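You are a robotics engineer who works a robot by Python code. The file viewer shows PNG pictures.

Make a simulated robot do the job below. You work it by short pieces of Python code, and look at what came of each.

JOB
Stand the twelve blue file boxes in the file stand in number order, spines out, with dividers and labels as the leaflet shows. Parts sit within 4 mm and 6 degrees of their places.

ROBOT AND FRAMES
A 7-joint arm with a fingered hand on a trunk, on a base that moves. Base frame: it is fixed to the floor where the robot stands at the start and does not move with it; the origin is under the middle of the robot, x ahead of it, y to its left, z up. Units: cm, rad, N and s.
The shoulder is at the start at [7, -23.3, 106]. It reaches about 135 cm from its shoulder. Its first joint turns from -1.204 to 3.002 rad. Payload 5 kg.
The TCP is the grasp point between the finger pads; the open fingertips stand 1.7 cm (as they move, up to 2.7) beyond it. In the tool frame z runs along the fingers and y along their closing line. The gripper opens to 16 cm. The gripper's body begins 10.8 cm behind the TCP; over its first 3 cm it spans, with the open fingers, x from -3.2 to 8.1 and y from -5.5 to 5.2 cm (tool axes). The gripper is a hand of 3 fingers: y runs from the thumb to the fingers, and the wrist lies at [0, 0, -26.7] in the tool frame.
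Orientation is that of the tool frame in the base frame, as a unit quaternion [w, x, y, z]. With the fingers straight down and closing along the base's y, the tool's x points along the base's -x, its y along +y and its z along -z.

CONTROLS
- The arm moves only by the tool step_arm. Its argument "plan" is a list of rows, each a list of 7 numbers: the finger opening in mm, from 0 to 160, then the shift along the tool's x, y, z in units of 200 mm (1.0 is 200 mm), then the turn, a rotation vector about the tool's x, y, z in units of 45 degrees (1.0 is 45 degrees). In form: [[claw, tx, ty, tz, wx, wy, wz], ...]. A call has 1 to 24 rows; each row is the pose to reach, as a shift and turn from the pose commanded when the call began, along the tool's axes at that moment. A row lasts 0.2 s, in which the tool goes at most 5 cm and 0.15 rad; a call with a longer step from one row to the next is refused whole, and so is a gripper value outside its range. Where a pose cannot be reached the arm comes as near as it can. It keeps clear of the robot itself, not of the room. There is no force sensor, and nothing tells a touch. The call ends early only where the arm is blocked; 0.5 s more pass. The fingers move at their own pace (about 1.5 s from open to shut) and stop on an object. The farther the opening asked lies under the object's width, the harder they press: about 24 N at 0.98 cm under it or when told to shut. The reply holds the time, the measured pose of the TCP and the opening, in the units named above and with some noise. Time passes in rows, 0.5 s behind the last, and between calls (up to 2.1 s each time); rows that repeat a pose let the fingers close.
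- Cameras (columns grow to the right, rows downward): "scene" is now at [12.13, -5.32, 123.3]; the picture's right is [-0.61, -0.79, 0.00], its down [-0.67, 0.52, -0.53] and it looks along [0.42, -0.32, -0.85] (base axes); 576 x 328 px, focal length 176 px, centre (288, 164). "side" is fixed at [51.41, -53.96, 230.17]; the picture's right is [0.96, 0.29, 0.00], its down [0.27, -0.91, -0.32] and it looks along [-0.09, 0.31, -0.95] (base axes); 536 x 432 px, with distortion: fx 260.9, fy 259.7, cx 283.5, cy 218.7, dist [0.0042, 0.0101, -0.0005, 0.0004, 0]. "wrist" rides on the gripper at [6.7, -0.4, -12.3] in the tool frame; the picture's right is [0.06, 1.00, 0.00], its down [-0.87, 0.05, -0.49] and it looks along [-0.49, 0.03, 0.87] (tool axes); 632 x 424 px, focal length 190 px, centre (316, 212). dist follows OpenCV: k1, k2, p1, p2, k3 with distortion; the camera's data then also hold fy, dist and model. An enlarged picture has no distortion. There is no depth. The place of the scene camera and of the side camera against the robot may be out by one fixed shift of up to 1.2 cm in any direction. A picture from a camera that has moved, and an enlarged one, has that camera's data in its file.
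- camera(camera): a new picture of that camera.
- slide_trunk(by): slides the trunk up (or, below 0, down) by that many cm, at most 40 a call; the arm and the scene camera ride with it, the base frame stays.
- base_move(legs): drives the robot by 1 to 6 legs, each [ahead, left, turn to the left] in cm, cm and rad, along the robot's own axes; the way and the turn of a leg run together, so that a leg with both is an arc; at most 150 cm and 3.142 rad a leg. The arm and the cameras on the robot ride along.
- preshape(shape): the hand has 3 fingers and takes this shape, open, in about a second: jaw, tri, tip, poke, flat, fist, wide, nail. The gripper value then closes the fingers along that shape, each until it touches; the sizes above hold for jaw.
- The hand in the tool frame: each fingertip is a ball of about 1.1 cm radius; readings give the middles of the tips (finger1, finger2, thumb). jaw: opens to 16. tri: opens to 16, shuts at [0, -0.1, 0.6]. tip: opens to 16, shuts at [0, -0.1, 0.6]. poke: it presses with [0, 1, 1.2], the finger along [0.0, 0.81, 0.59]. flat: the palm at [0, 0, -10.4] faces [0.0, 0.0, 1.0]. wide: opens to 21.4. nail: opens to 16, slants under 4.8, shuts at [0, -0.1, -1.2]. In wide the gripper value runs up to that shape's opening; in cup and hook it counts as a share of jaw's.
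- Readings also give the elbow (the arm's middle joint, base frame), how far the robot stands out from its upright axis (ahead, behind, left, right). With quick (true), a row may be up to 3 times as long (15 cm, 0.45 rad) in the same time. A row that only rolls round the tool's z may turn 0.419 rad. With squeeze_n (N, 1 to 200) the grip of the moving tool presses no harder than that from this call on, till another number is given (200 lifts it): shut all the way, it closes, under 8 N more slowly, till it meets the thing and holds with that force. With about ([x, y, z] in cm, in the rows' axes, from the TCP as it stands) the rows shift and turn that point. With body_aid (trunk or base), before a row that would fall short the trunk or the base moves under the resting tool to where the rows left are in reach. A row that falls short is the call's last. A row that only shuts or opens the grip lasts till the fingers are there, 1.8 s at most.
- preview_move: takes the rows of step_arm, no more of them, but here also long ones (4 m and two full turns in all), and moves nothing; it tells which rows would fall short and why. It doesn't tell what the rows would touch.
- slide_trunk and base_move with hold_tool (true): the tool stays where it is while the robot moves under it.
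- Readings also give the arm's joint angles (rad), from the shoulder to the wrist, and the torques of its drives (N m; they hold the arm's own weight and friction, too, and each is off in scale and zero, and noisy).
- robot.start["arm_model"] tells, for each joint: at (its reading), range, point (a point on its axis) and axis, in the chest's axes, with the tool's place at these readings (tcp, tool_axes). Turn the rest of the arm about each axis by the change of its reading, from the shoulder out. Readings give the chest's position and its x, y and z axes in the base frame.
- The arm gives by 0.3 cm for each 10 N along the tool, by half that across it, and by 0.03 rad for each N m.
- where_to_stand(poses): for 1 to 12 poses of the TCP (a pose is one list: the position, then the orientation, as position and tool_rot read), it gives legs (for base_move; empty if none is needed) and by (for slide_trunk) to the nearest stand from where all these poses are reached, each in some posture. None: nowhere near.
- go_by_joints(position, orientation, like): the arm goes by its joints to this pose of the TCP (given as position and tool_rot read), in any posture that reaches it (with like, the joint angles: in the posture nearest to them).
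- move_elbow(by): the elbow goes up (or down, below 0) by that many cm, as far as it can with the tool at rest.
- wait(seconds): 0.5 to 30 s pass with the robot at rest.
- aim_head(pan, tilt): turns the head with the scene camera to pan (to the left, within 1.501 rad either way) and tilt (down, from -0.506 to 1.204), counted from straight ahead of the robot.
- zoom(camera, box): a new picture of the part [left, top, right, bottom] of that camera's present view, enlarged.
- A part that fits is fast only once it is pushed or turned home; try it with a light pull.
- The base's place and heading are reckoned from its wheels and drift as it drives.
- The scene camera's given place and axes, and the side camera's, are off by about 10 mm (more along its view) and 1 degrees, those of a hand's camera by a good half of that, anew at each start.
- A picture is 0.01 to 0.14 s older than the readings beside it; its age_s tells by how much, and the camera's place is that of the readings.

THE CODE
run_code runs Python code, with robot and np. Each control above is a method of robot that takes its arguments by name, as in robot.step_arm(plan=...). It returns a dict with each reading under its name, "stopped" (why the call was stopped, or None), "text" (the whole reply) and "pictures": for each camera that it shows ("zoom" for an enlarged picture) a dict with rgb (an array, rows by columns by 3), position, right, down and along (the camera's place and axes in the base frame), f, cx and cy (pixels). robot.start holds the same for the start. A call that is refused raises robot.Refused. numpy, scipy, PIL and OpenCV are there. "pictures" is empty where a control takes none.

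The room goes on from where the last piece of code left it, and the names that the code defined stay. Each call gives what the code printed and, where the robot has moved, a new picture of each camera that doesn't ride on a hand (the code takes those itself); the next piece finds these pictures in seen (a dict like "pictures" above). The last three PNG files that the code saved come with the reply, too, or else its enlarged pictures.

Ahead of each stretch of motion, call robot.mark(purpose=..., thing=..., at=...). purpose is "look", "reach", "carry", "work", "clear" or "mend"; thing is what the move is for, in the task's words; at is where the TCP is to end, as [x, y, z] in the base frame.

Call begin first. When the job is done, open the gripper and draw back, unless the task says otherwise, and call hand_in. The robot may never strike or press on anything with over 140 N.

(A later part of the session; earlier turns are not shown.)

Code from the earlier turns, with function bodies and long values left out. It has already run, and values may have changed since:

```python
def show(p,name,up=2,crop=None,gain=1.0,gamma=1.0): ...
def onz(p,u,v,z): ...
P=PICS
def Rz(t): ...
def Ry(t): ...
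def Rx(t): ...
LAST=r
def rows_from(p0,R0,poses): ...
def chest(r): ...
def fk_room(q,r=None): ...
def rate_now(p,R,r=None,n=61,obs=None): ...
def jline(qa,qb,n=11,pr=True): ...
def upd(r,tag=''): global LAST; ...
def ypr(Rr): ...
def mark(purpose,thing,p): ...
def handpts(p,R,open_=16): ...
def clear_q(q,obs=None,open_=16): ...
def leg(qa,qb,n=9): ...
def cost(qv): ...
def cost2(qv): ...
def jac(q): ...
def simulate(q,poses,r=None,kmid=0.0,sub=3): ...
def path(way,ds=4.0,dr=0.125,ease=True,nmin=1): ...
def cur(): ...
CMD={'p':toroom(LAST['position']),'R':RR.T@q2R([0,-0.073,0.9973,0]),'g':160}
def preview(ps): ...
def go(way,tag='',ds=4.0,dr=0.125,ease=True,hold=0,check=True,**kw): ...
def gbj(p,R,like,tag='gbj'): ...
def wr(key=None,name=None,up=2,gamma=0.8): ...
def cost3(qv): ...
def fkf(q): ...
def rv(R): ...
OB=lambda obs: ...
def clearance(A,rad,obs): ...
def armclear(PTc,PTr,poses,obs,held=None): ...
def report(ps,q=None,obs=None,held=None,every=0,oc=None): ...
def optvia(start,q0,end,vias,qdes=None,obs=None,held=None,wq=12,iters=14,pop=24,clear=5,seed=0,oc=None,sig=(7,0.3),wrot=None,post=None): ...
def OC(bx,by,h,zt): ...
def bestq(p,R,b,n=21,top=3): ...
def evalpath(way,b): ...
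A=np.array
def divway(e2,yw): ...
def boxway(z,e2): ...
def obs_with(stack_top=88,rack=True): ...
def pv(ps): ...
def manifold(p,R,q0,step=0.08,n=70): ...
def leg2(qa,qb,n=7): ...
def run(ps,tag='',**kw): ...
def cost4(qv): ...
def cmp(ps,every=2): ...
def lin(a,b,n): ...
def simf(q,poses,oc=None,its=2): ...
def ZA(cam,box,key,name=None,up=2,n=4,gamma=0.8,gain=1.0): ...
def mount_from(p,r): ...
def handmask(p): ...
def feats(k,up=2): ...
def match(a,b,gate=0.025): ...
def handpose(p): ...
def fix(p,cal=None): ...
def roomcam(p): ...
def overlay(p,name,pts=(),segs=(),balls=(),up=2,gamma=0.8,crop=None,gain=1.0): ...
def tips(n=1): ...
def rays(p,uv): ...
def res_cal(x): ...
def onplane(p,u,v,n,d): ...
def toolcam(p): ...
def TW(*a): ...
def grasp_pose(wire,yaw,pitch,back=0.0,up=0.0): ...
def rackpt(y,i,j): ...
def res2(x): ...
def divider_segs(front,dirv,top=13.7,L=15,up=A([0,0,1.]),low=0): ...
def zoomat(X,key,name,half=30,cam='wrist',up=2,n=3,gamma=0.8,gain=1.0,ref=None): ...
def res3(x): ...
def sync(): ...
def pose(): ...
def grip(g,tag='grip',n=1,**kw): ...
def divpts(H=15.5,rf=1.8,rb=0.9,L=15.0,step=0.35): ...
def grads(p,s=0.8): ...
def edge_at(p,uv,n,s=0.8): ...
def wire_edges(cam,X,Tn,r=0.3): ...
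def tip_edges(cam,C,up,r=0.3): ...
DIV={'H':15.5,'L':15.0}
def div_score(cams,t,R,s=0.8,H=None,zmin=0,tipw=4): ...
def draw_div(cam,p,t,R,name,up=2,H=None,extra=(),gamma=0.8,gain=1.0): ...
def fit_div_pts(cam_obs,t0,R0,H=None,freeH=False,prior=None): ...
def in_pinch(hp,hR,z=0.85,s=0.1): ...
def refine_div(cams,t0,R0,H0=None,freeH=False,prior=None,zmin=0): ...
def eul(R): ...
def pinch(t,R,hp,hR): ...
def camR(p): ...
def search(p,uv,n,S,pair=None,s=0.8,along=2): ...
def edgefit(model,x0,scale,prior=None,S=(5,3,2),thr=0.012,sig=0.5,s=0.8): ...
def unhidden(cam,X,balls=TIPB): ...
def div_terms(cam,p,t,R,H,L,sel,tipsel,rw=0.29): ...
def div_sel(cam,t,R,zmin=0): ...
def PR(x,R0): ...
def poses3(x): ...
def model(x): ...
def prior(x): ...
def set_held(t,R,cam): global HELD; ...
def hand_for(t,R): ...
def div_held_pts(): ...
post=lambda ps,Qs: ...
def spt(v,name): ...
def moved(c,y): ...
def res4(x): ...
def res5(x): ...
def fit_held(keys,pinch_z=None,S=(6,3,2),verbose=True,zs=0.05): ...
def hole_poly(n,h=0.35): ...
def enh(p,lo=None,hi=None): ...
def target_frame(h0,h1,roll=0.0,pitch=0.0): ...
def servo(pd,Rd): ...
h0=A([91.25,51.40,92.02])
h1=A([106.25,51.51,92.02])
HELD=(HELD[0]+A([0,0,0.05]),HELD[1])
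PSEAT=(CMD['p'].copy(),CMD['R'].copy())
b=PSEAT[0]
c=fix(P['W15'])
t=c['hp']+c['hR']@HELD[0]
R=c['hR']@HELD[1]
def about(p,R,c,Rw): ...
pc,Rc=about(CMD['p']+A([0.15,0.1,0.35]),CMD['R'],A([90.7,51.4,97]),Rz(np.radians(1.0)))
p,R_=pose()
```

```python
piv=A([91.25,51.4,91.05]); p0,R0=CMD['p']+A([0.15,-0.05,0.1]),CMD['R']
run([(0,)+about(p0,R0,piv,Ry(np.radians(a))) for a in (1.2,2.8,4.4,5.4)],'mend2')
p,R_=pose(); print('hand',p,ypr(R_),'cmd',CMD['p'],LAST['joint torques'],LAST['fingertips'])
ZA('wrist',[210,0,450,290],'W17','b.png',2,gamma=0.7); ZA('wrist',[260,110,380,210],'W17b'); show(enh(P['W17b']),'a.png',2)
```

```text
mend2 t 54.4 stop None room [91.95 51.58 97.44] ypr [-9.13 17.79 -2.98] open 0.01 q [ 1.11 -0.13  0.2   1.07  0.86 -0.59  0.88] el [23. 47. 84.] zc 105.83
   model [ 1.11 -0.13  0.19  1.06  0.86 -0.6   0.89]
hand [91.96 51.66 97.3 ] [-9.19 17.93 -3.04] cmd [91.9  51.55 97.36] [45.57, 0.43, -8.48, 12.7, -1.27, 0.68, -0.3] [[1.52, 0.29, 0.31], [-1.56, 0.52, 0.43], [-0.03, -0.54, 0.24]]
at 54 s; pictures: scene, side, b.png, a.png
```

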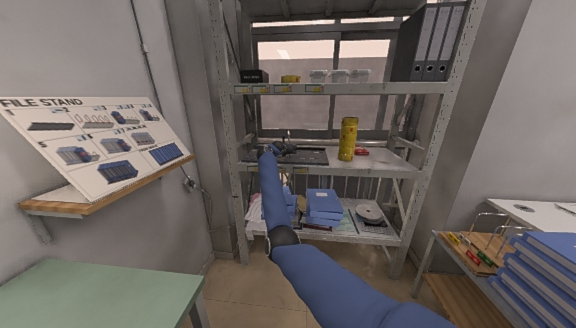

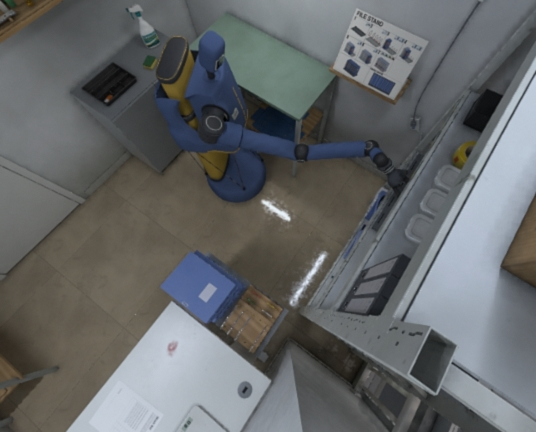

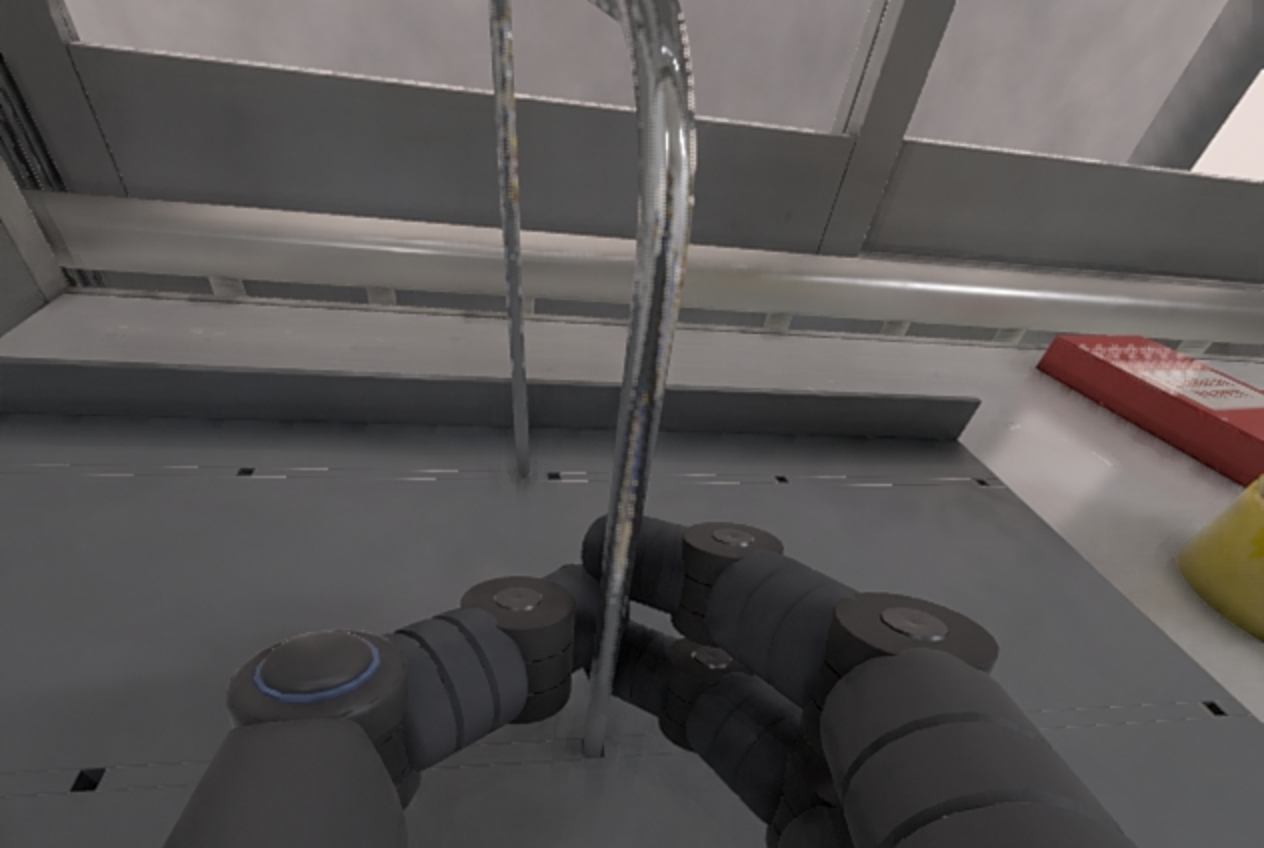

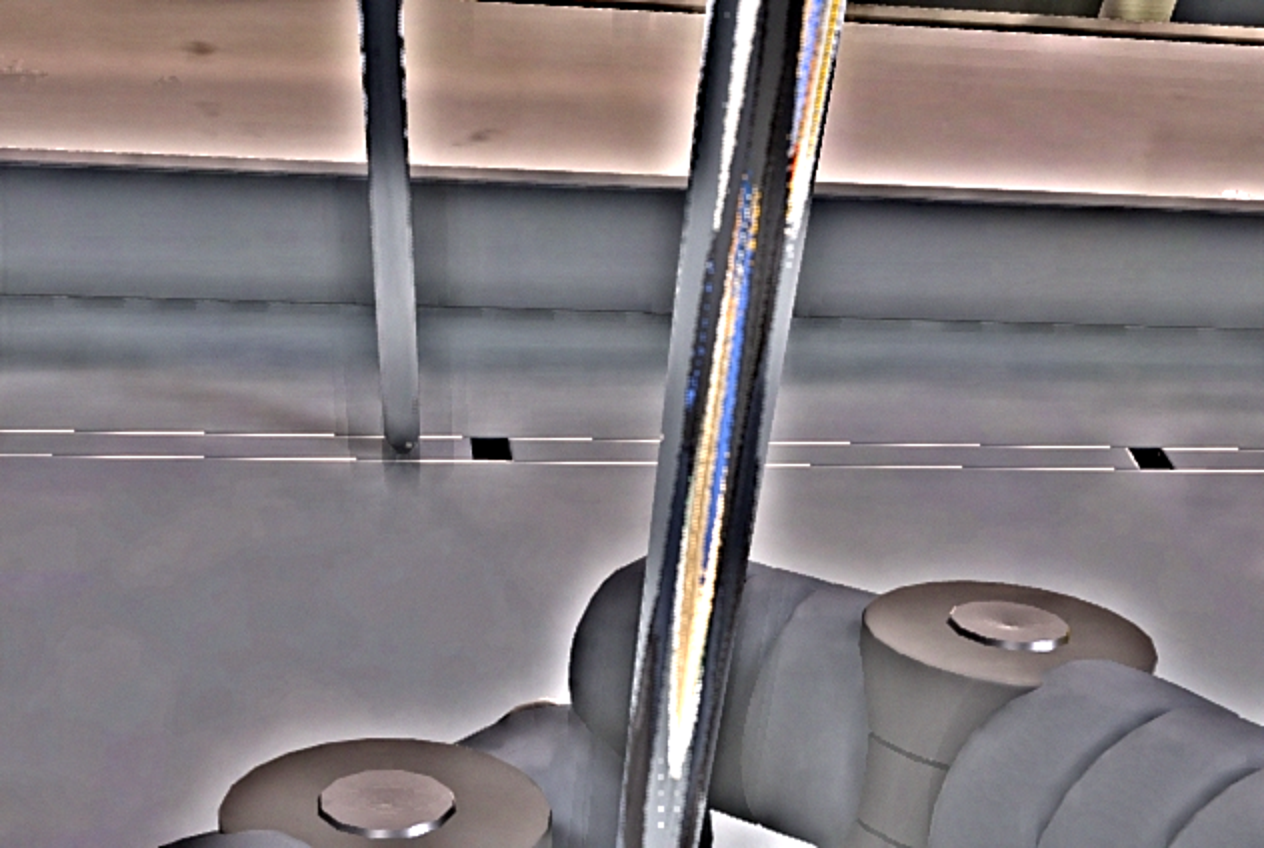

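```python
pg,Rg=grasp_pose([90.68,51.55,98.0],-6,4.5)
run([(20,CMD['p'],CMD['R'])],'open'); 
go([(20,pg,Rg)],'regrip',ds=0.8,dr=0.07,hold=1)
p,R_=pose(); print('hand',p,ypr(R_),'cmd',CMD['p'])
ZA('wrist',[200,0,440,300],'W18','b.png',2,gamma=0.7); ZA('wrist',[250,130,390,290],'W18b'); show(enh(P['W18b']),'a.png',2)
```

```text
open t 55.4 stop None room [91.92 51.58 97.43] ypr [-9.19 17.8  -2.91] open 1.99 q [ 1.11 -0.13  0.2   1.07  0.87 -0.6   0.88] el [23. 47. 84.] zc 105.83
   model [ 1.11 -0.13  0.2   1.06  0.86 -0.6   0.89]
regrip t 57.1 stop None room [90.19 51.54 98.22] ypr [-5.94  4.82  0.06] open 2.0 q [ 0.96 -0.14  0.2   1.24  0.64 -0.46  1.01] el [19. 46. 77.] zc 105.83
   model [ 0.96 -0.13  0.19  1.23  0.64 -0.46  1.03]
hand [90.09 51.53 98.06] [-5.96  4.89  0.09] cmd [90.13 51.61 98.04]
at 57 s; pictures: scene, side, b.png, a.png
```

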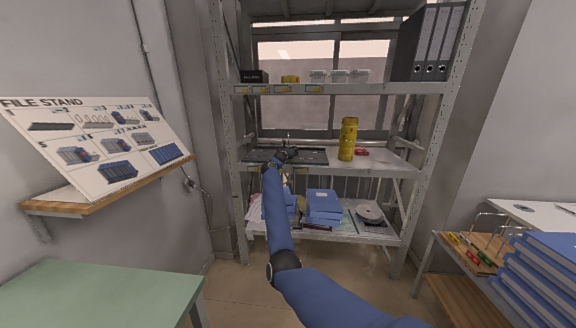

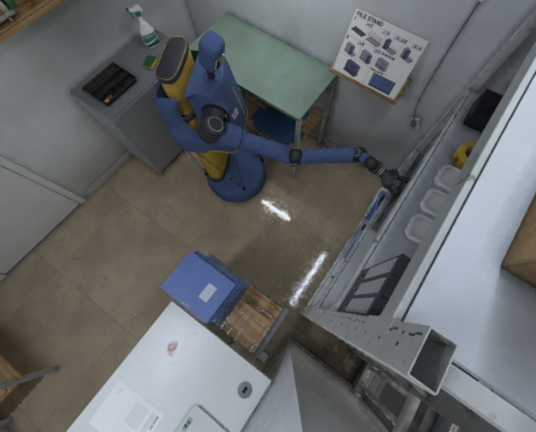

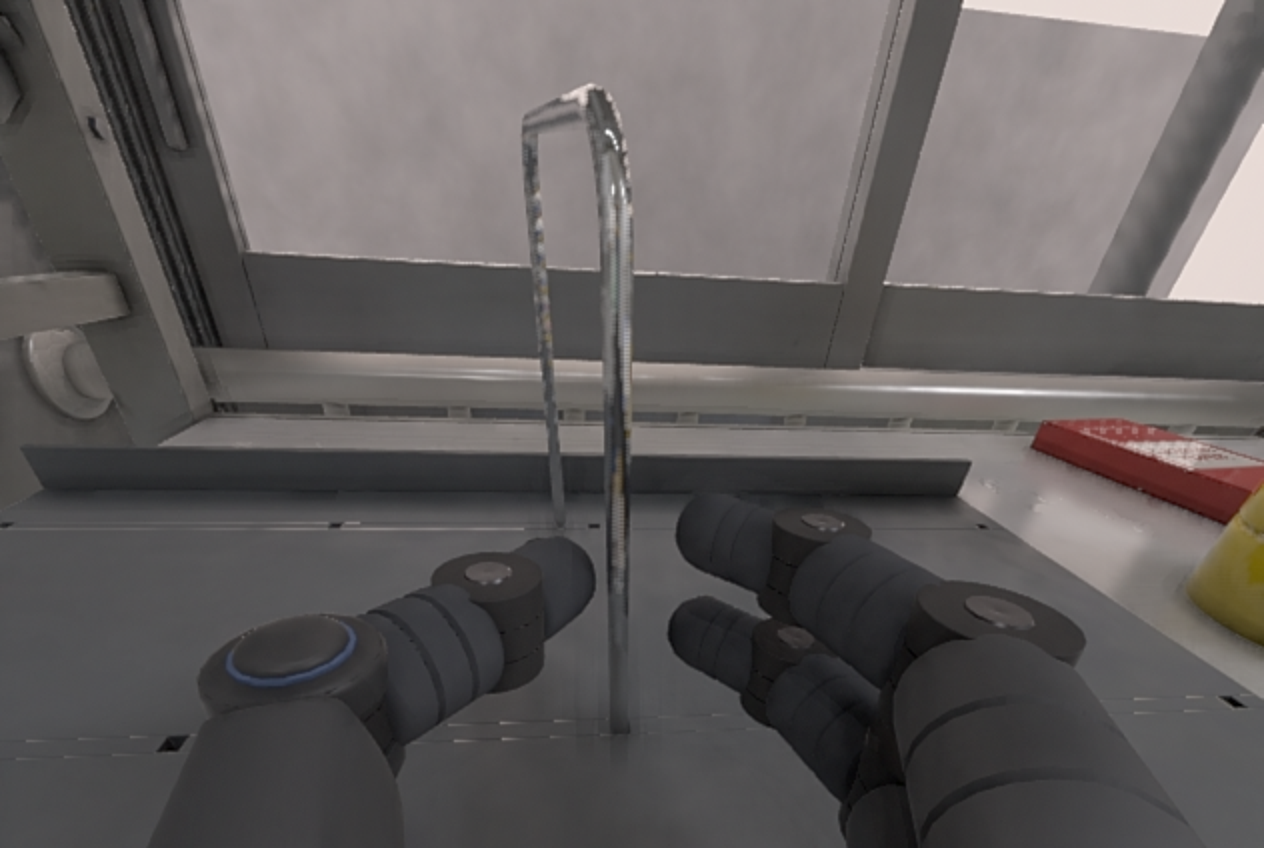

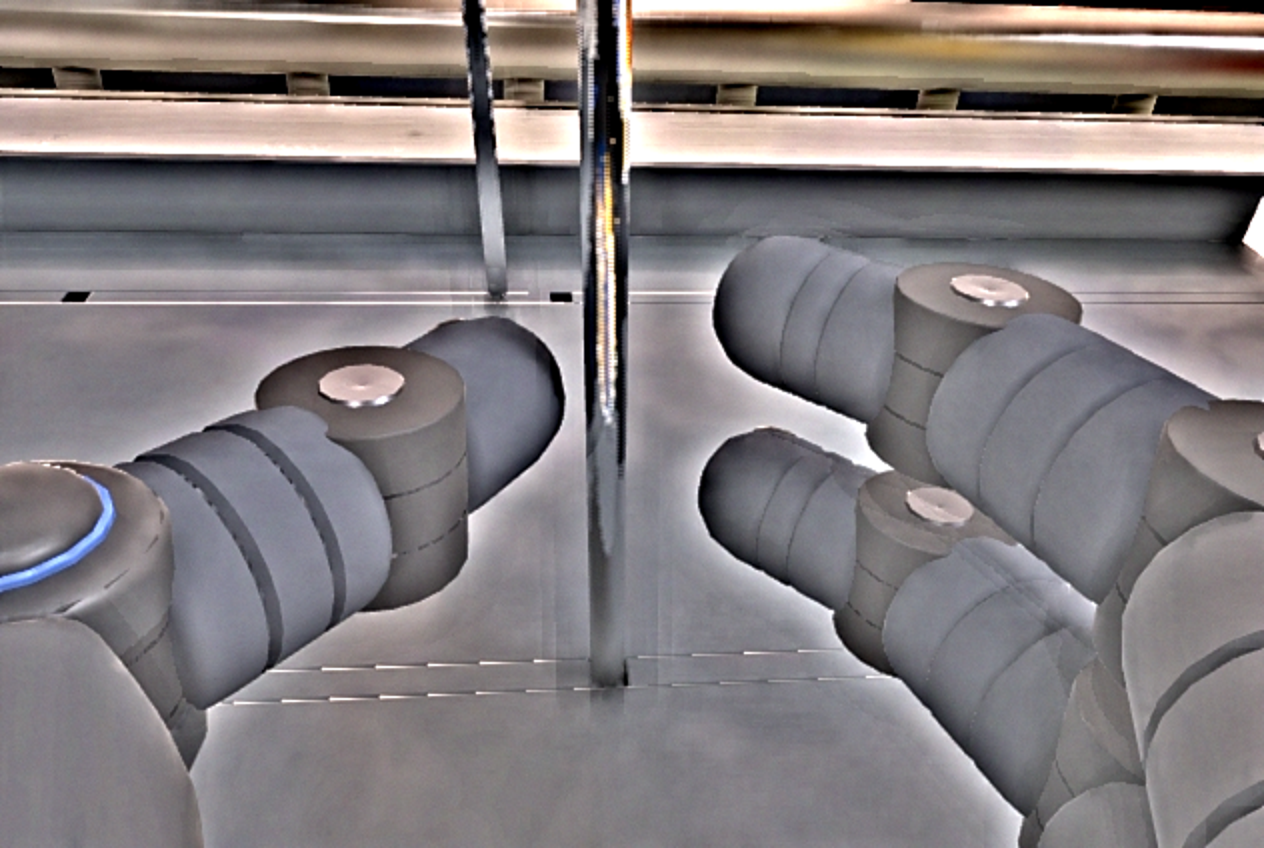

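```python
c18,c18b=fix(P['W18']),fix(P['W18b'])
print(onz(c18b,561/2,297/2,92.02),onz(c18b,608/2,672/2,92.02),onz(c18b,497/2,290/2,92.32))
def fit_free(keys,t0,R0,prior=None,zmin=1.8,S=(4,2.5,1.5),backtip=False):
    cm={k:fix(P[k]) for k in keys}; sel={}
    for k in keys:
        s_,_=div_sel(cm[k],t0,R0,zmin); sel[k]=(s_,[1] if backtip else [])
    model=lambda x:sum([div_terms(cm[k],P[k],t0+x[:3],PR(x[3:],R0),DIV['H'],DIV['L'],*sel[k]) for k in keys],[])
    pr=lambda x:np.r_[prior(t0+x[:3],PR(x[3:],R0)) if prior else [],x[:3]/1,x[3:]/0.1]
    x,o=edgefit(model,np.zeros(6),A([.1,.1,.1,.01,.01,.01]),pr,S=S); return t0+x[:3],PR(x[3:],R0),o
def in_hole(h,s=0.04,z=92.02):
    def f(t,R): X=t+R[:,2]*(z-t[2])/R[2,2]; return (X[:2]-h[:2])/s
    return f
obs=[(c18b,'b',497/2,288/2),(c18b,0,605/2,20/2),(c18b,0,607/2,640/2),(c18,0,613/2,210/2),(c18,3,531/2,170/2),(c18,3,550/2,400/2),(c18,2,570/2,108/2),(c18,2,540/2,120/2)]
pr=lambda t,R:np.r_[in_hole(h0)(t,R),((t+15*R[:,0])[2]-92.32)/0.03]
t,R,_,o=fit_div_pts(obs,h0-A([0,0,1]),Rz(0.1)@Ry(-0.08),prior=pr); print(t,t+15*R[:,0],eul(R),o.fun.round(1))
t,R,o=fit_free(['W18','W18b'],t,R,pr,S=(2,1.5),backtip=True); print(t,t+15*R[:,0],eul(R),pinch(t,R,c18['hp'],c18['hR']))
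draw_div(c18,P['W18'],t,R,'a.png',gamma=0.7)
```

```text
[105.99  51.57  92.02] [91.05 51.49 92.02] [105.82  53.49  92.32]
[91.26 51.43 91.19] [106.08  53.47  92.3 ] [ 7.85 -4.22 -4.36] [ 0.8 -0.8  1.5 -1.1  0.5  1.9 -1.2 -0.1  1.1 -2.  -1.5  2.1 -0.8  0.   0.   0.1 -0.2  0.   0.1  0. ]
[91.27 51.42 91.12] [106.08  53.47  92.31] [ 7.91 -4.56 -4.44] [ 0.   -0.4   0.53]
at 57 s; pictures: a.png
```

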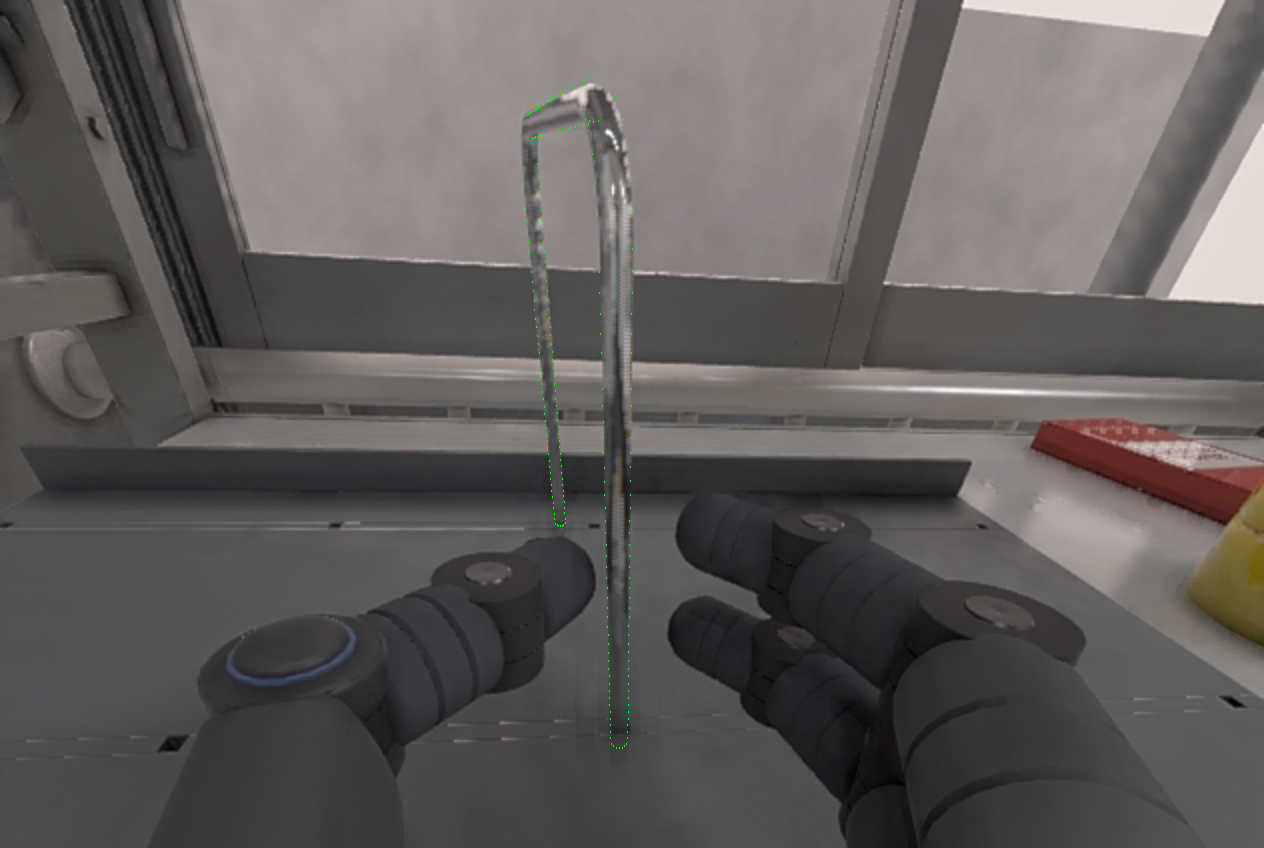

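```python
grip(0,'close1b'); print(LAST['fingertips'])
ZA('wrist',[200,0,440,300],'W19'); ZA('wrist',[250,130,390,290],'W19b')
c19=fix(P['W19']); print(c19['hp'],ypr(c19['hR']))
R1=R@Rx(np.radians(3.3))
t,R,o=fit_free(['W19','W19b'],t,R1,pr,S=(7,4,2,1.5),backtip=False); print(t,t+15*R[:,0],eul(R),pinch(t,R,c19['hp'],c19['hR']))
draw_div(c19,P['W19'],t,R,'a.png',gamma=0.7)
```

```text
close1b t 58.4 stop None room [90.22 51.55 98.22] ypr [-6.1   4.82  0.05] open 0.14 q [ 0.96 -0.14  0.2   1.24  0.64 -0.46  1.01] el [20. 46. 77.] zc 105.83
   model [ 0.96 -0.14  0.2   1.23  0.64 -0.45  1.02]
[[1.48, 1.1, 0.47], [-1.49, 1.19, 0.54], [0.0, -1.04, 0.45]]
[90.12 51.55 98.07] [-5.95  4.9   0.07]
[91.3  51.36 91.1 ] [106.11  53.32  92.46] [ 7.53 -5.21 -0.84] [0.   0.12 0.55]
at 58 s; pictures: scene, side, a.png
```

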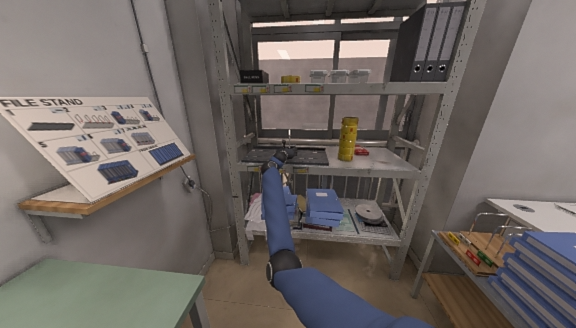

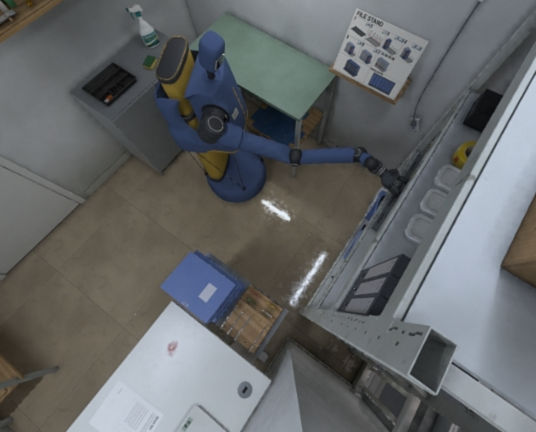

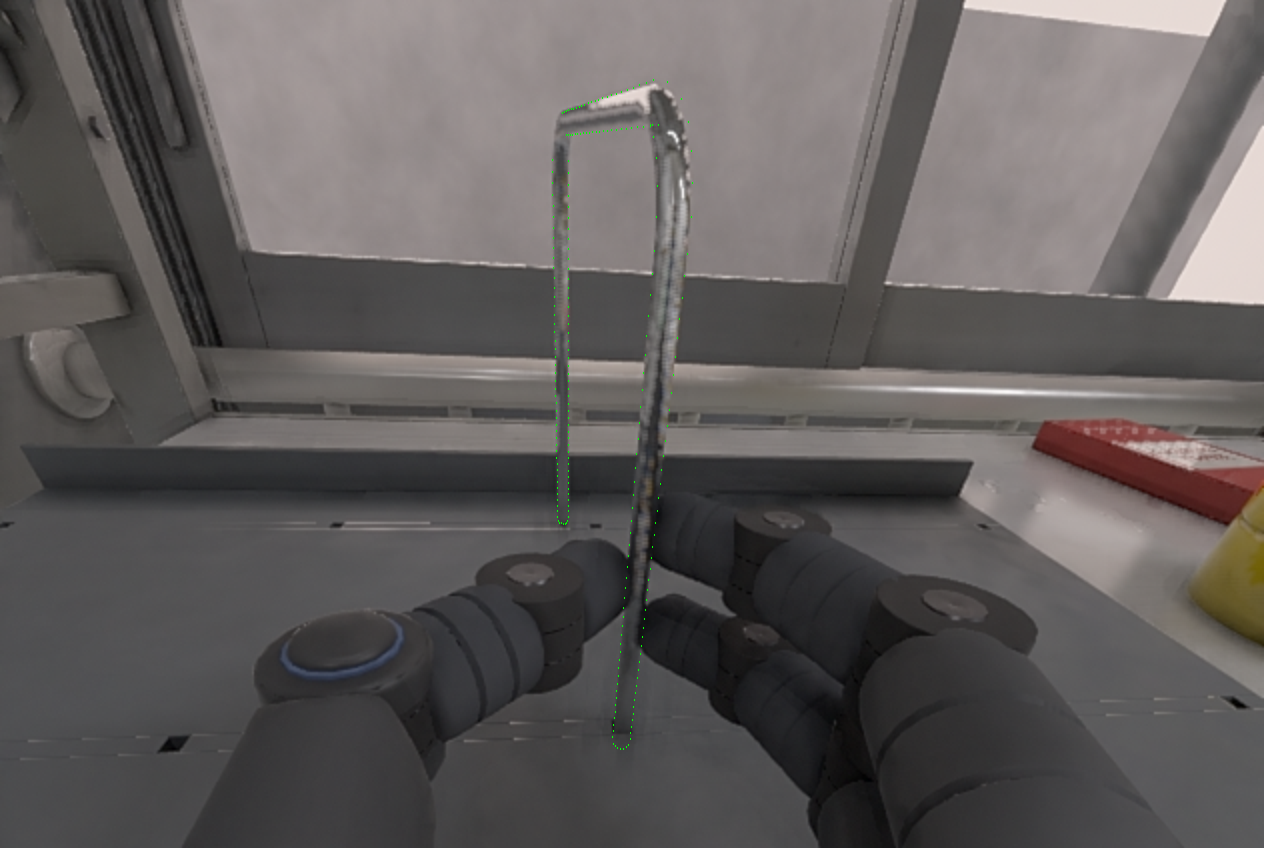

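```python
set_held(t,R,c19)
Rt=target_frame(h0,h1,0,-4.6); pd,Rd=hand_for(A([91.3,51.38,91.4]),Rt); pc,Rc=servo(pd,Rd)
run([(0,CMD['p']+A([0,0,0.3]),CMD['R'])]+lin((0,CMD['p']+A([0,0,0.3]),CMD['R']),(0,pc,Rc),4),'swing1')
p,R_=pose(); print(p-pd,ypr(R_)-ypr(Rd))
ZA('wrist',[270,170,370,240],'W20b'); show(enh(P['W20b']),'a.png',2)
```

```text
swing1 t 59.8 stop None room [90.3  51.65 98.47] ypr [-12.93   5.51   0.75] open 0.14 q [ 1.02 -0.16  0.18  1.15  0.79 -0.36  1.  ] el [20. 47. 80.] zc 105.83
   model [ 1.02 -0.15  0.17  1.13  0.79 -0.36  1.02]
[ 0.02 -0.    0.01] [-0.08 -0.21  0.04]
at 60 s; pictures: scene, side, a.png
```

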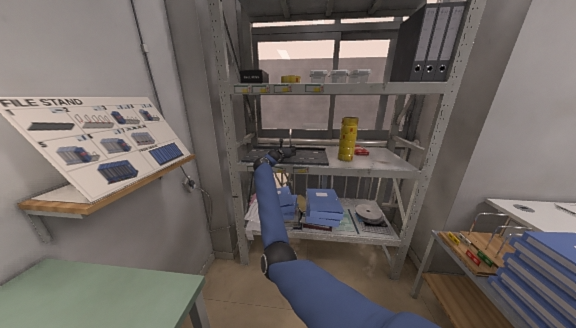

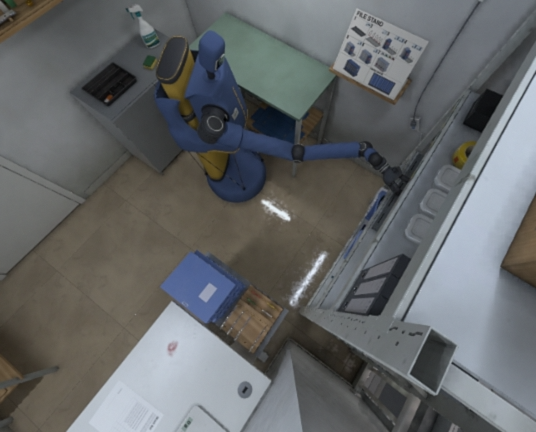

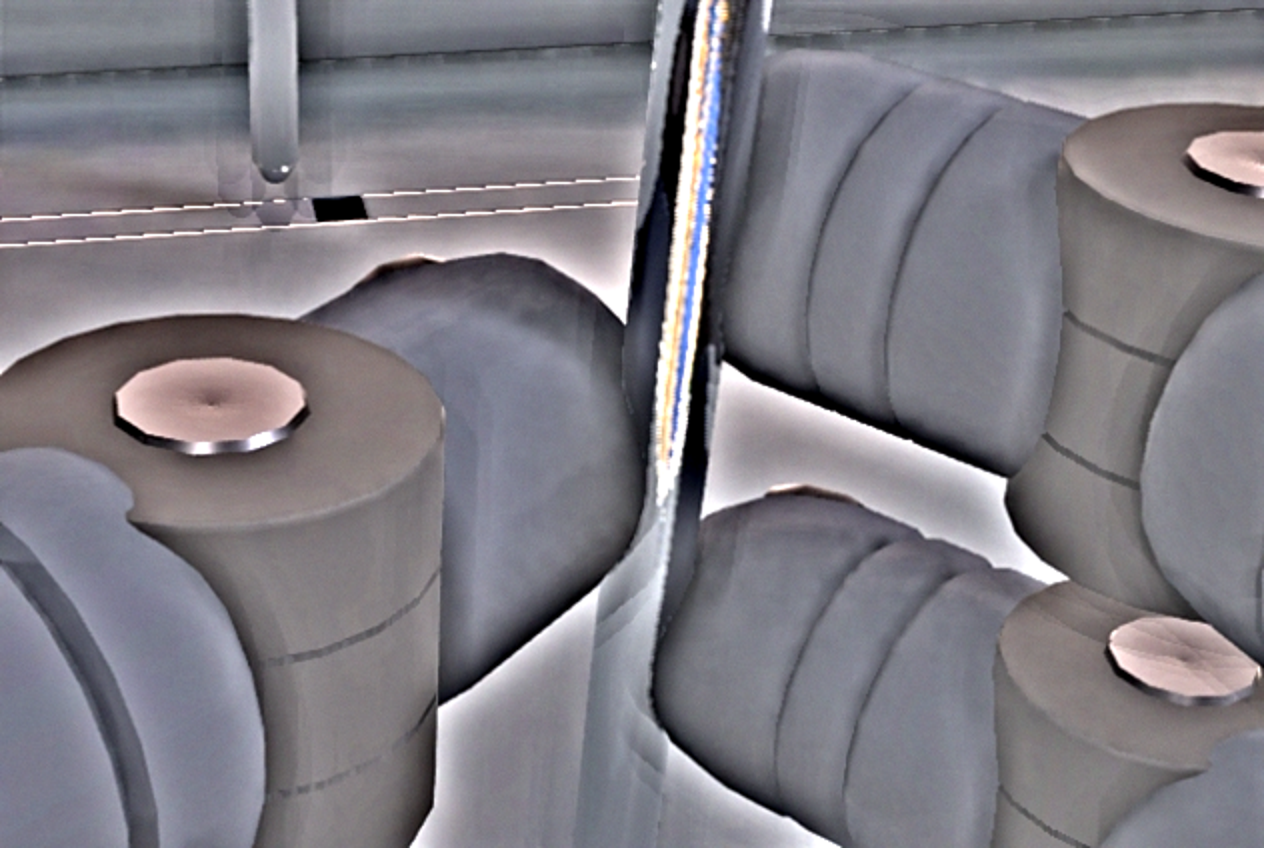

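```python
HELD=(HELD[0],HELD[1]@Rz(np.radians(3.25)))
Rt=target_frame(h0,h1,0,-3.0); pd,Rd=hand_for(A([91.27,51.4,91.72]),Rt); pc,Rc=servo(pd,Rd)
run(lin((0,CMD['p'],CMD['R']),(0,pc,Rc),3),'swing2')
p,R_=pose(); print(p-pd,ypr(R_)-ypr(Rd))
ZA('wrist',[250,165,390,290],'W21b'); show(enh(P['W21b']),'a.png',2)
```

```text
swing2 t 60.8 stop None room [90.39 51.7  98.64] ypr [-16.08   7.24   0.66] open 0.14 q [ 1.06 -0.17  0.19  1.08  0.86 -0.33  0.99] el [21. 49. 82.] zc 105.83
   model [ 1.06 -0.17  0.18  1.07  0.86 -0.33  1.  ]
[-0.03  0.04 -0.08] [ 0.11 -0.15  0.1 ]
at 61 s; pictures: scene, side, a.png
```

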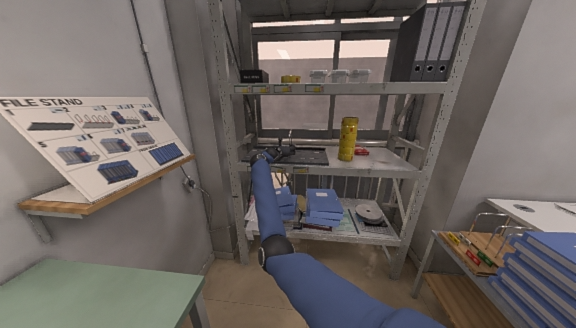

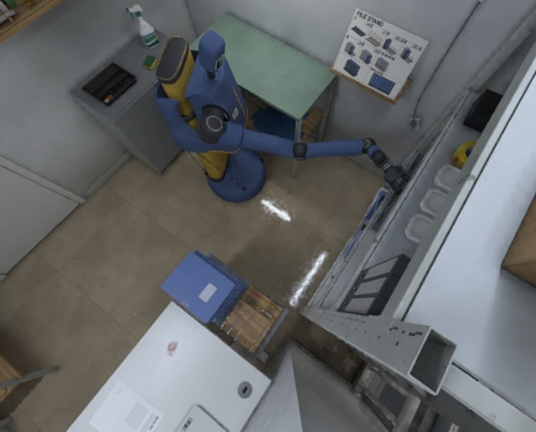

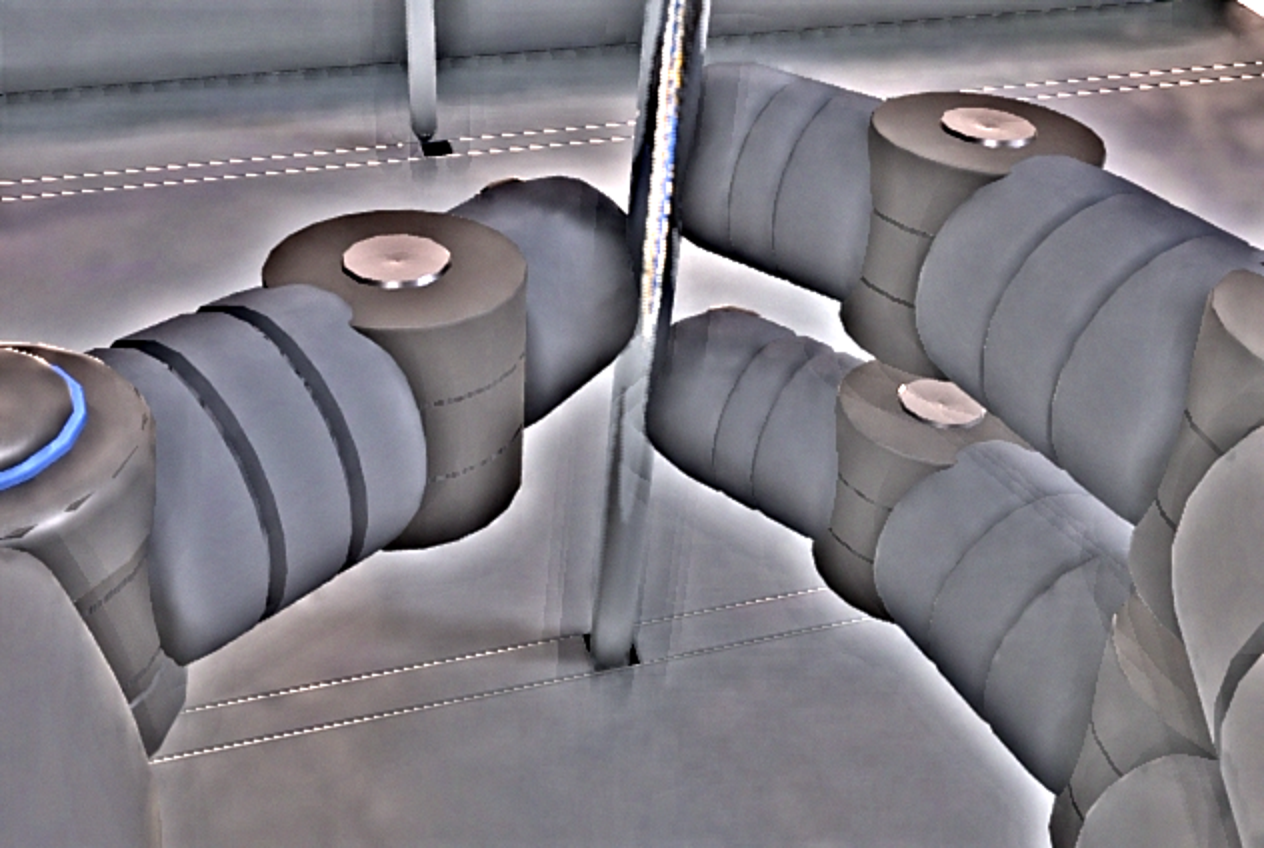

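```python
HELD=(HELD[0],HELD[1]@Rz(np.radians(1.15)))
Rt=target_frame(h0,h1,0,-2.7); pd,Rd=hand_for(A([91.27,51.4,91.72]),Rt); pc,Rc=servo(pd,Rd)
run(lin((0,CMD['p'],CMD['R']),(0,pc,Rc),2),'swing3')
ZA('wrist',[265,170,335,215],'W22b'); show(enh(P['W22b']),'a.png',1)
```

```text
swing3 t 61.6 stop None room [90.45 51.43 98.8 ] ypr [-17.23   7.77   0.34] open 0.14 q [ 1.08 -0.18  0.19  1.06  0.89 -0.32  0.99] el [21. 49. 83.] zc 105.83
   model [ 1.08 -0.17  0.18  1.04  0.89 -0.31  1.  ]
at 62 s; pictures: scene, side, a.png
```

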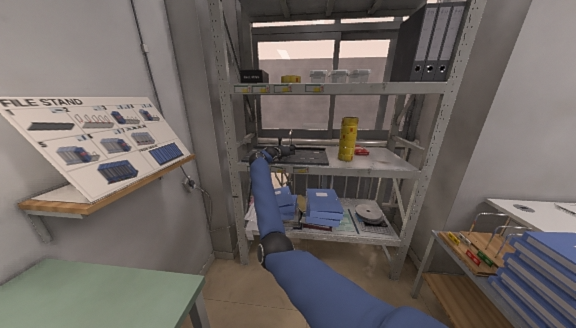

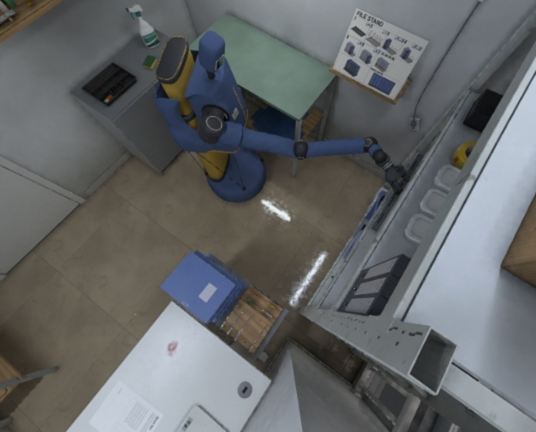

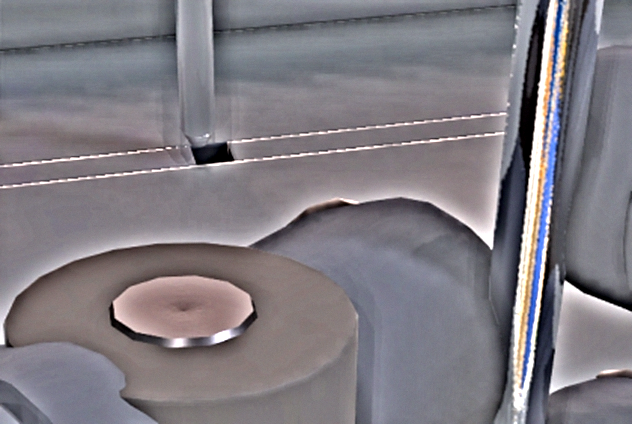

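```python
HELD=(HELD[0],HELD[1]@Rz(np.radians(1.0)))
W=[]
for pit,z in ((-2.6,91.72),(-1.7,91.65),(-0.7,91.45),(0,91.15),(0,90.95)):
    pd,Rd=hand_for(A([91.26,51.4,z]),target_frame(h0,h1,0,pit)); W.append((0,)+servo(pd,Rd))
mark('mend','divider',W[-1][1]); run(W,'seat1')
p,R_=pose(); print(p-pd,ypr(R_)-ypr(Rd),LAST['joint torques'])
ZA('wrist',[200,20,440,300],'W23'); c=fix(P['W23'])
t,R,o=fit_free(['W23'],h0-A([0,0,0.92]),target_frame(h0,h1),in_hole(h0),S=(5,3,2)); print(t,t+15*R[:,0],eul(R))
draw_div(c,P['W23'],t,R,'a.png',gamma=0.7)
```

```text
seat1 t 62.7 stop None room [90.7  51.54 98.12] ypr [-18.72   9.96  -0.66] open 0.14 q [ 1.11 -0.18  0.2   1.01  0.93 -0.32  0.97] el [22. 49. 84.] zc 105.82
   model [ 1.11 -0.17  0.18  1.    0.93 -0.32  0.99]
[-0.05  0.    0.17] [-0.28 -0.09 -0.34] [45.96, -1.88, -10.28, 12.32, -1.75, 1.07, -0.16]
[91.22 51.38 91.26] [106.22  51.61  91.09] [0.89 0.65 0.98]
at 63 s; pictures: scene, side, a.png
```

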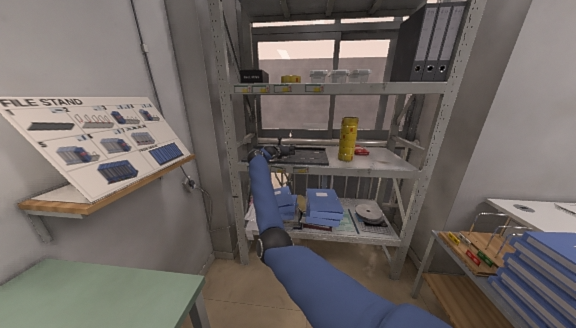

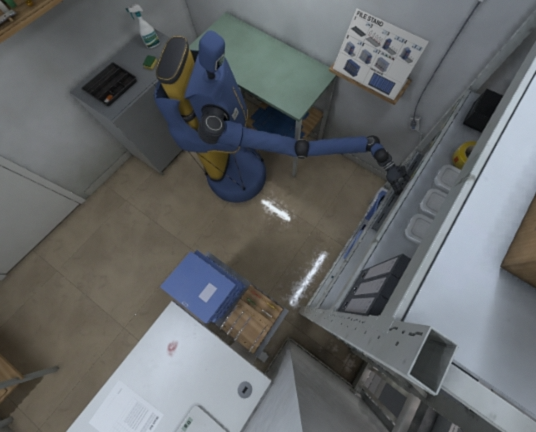

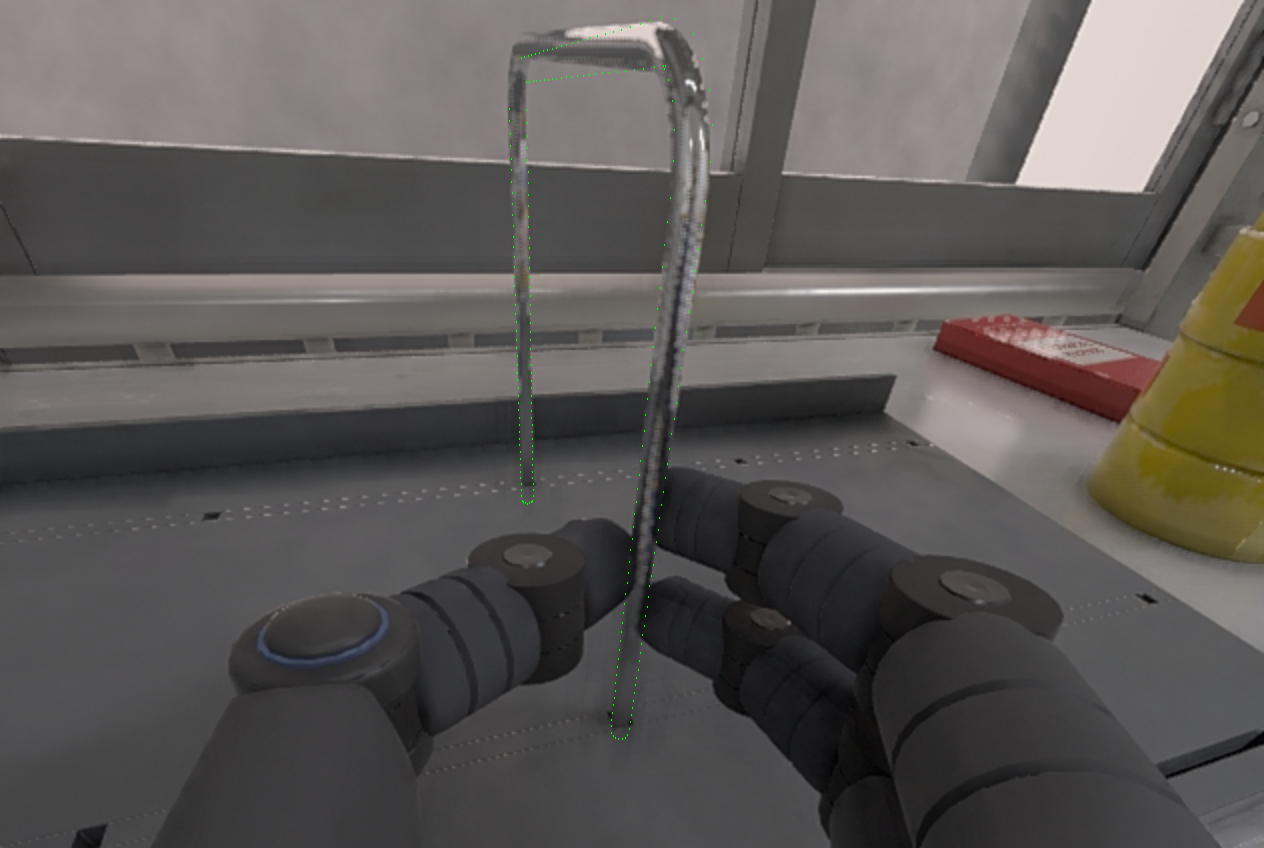

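```python
zoomat(h1,'W23b',None,half=18); zoomat(h0,'W23f',None,half=18)
a=np.hstack([enh(P['W23b'])['rgb'],enh(P['W23f'])['rgb']]); show({'rgb':a},'a.png',1,gamma=1); print(LAST['fingertips'])
```

```text
[[1.53, 0.99, 0.49], [-1.51, 1.17, 0.67], [-0.02, -1.02, 0.37]]
at 63 s; pictures: a.png
```

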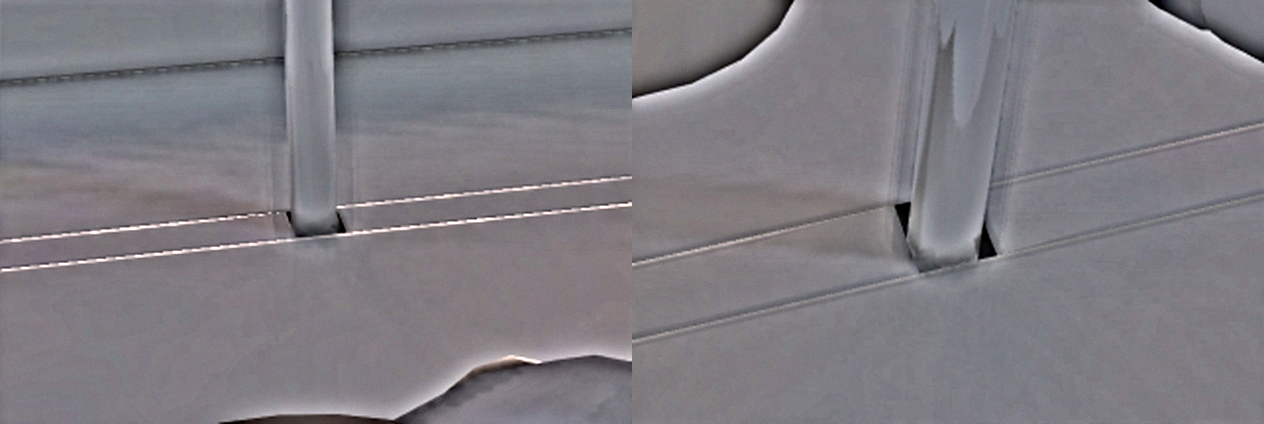

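```python
mark('clear','divider',CMD['p']-CMD['R'][:,2]*5)
run([(20,CMD['p'],CMD['R'])],'open1')
go([(22,CMD['p']-CMD['R'][:,2]*6+A([0,0,1]),CMD['R'])],'back1',ds=3)
ZA('wrist',[210,50,440,280],'W24'); c=fix(P['W24'])
def fit_seated(key,ha,hb,rolls=(-4,-2,0,2,4),pitches=(0,-3)):
    best=None
    for ro in rolls:
      for pi_ in pitches:
        R0=target_frame(ha,hb,ro,pi_); t0=ha-R0[:,2]*0.92
        t,R,o=fit_free([key],t0,R0,lambda t,R:np.r_[in_hole(ha,0.1)(t,R),(t[2]-91.1)/0.15],S=(3,2))
        sc=sum(w.sum() for _,_,w in o.targets)-0.5*o.cost
        if best is None or sc>best[0]: best=(sc,t,R)
    _,t,R=best; print('seated',t,t+15*R[:,0],eul(R)); return t,R
t,R=fit_seated('W24',h0,h1)
draw_div(c,P['W24'],t,R,'a.png',gamma=0.7)
```

```text
open1 t 63.9 stop None room [90.74 51.66 98.11] ypr [-18.72   9.96  -0.66] open 2.13 q [ 1.11 -0.18  0.2   1.01  0.93 -0.31  0.97] el [22. 49. 85.] zc 105.83
   model [ 1.11 -0.17  0.2   1.    0.93 -0.31  0.98]
back1 t 65.1 stop None room [ 85.06  53.48 100.18] ypr [-18.72   9.96  -0.66] open 2.26 q [ 1.06 -0.23  0.14  1.17  1.02 -0.36  0.87] el [18. 51. 82.] zc 105.83
   model [ 1.06 -0.22  0.14  1.15  1.02 -0.36  0.89]
seated [91.29 51.51 90.99] [106.29  51.59  91.04] [ 0.31 -0.2  -0.03]
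at 65 s; pictures: scene, side, a.png
```

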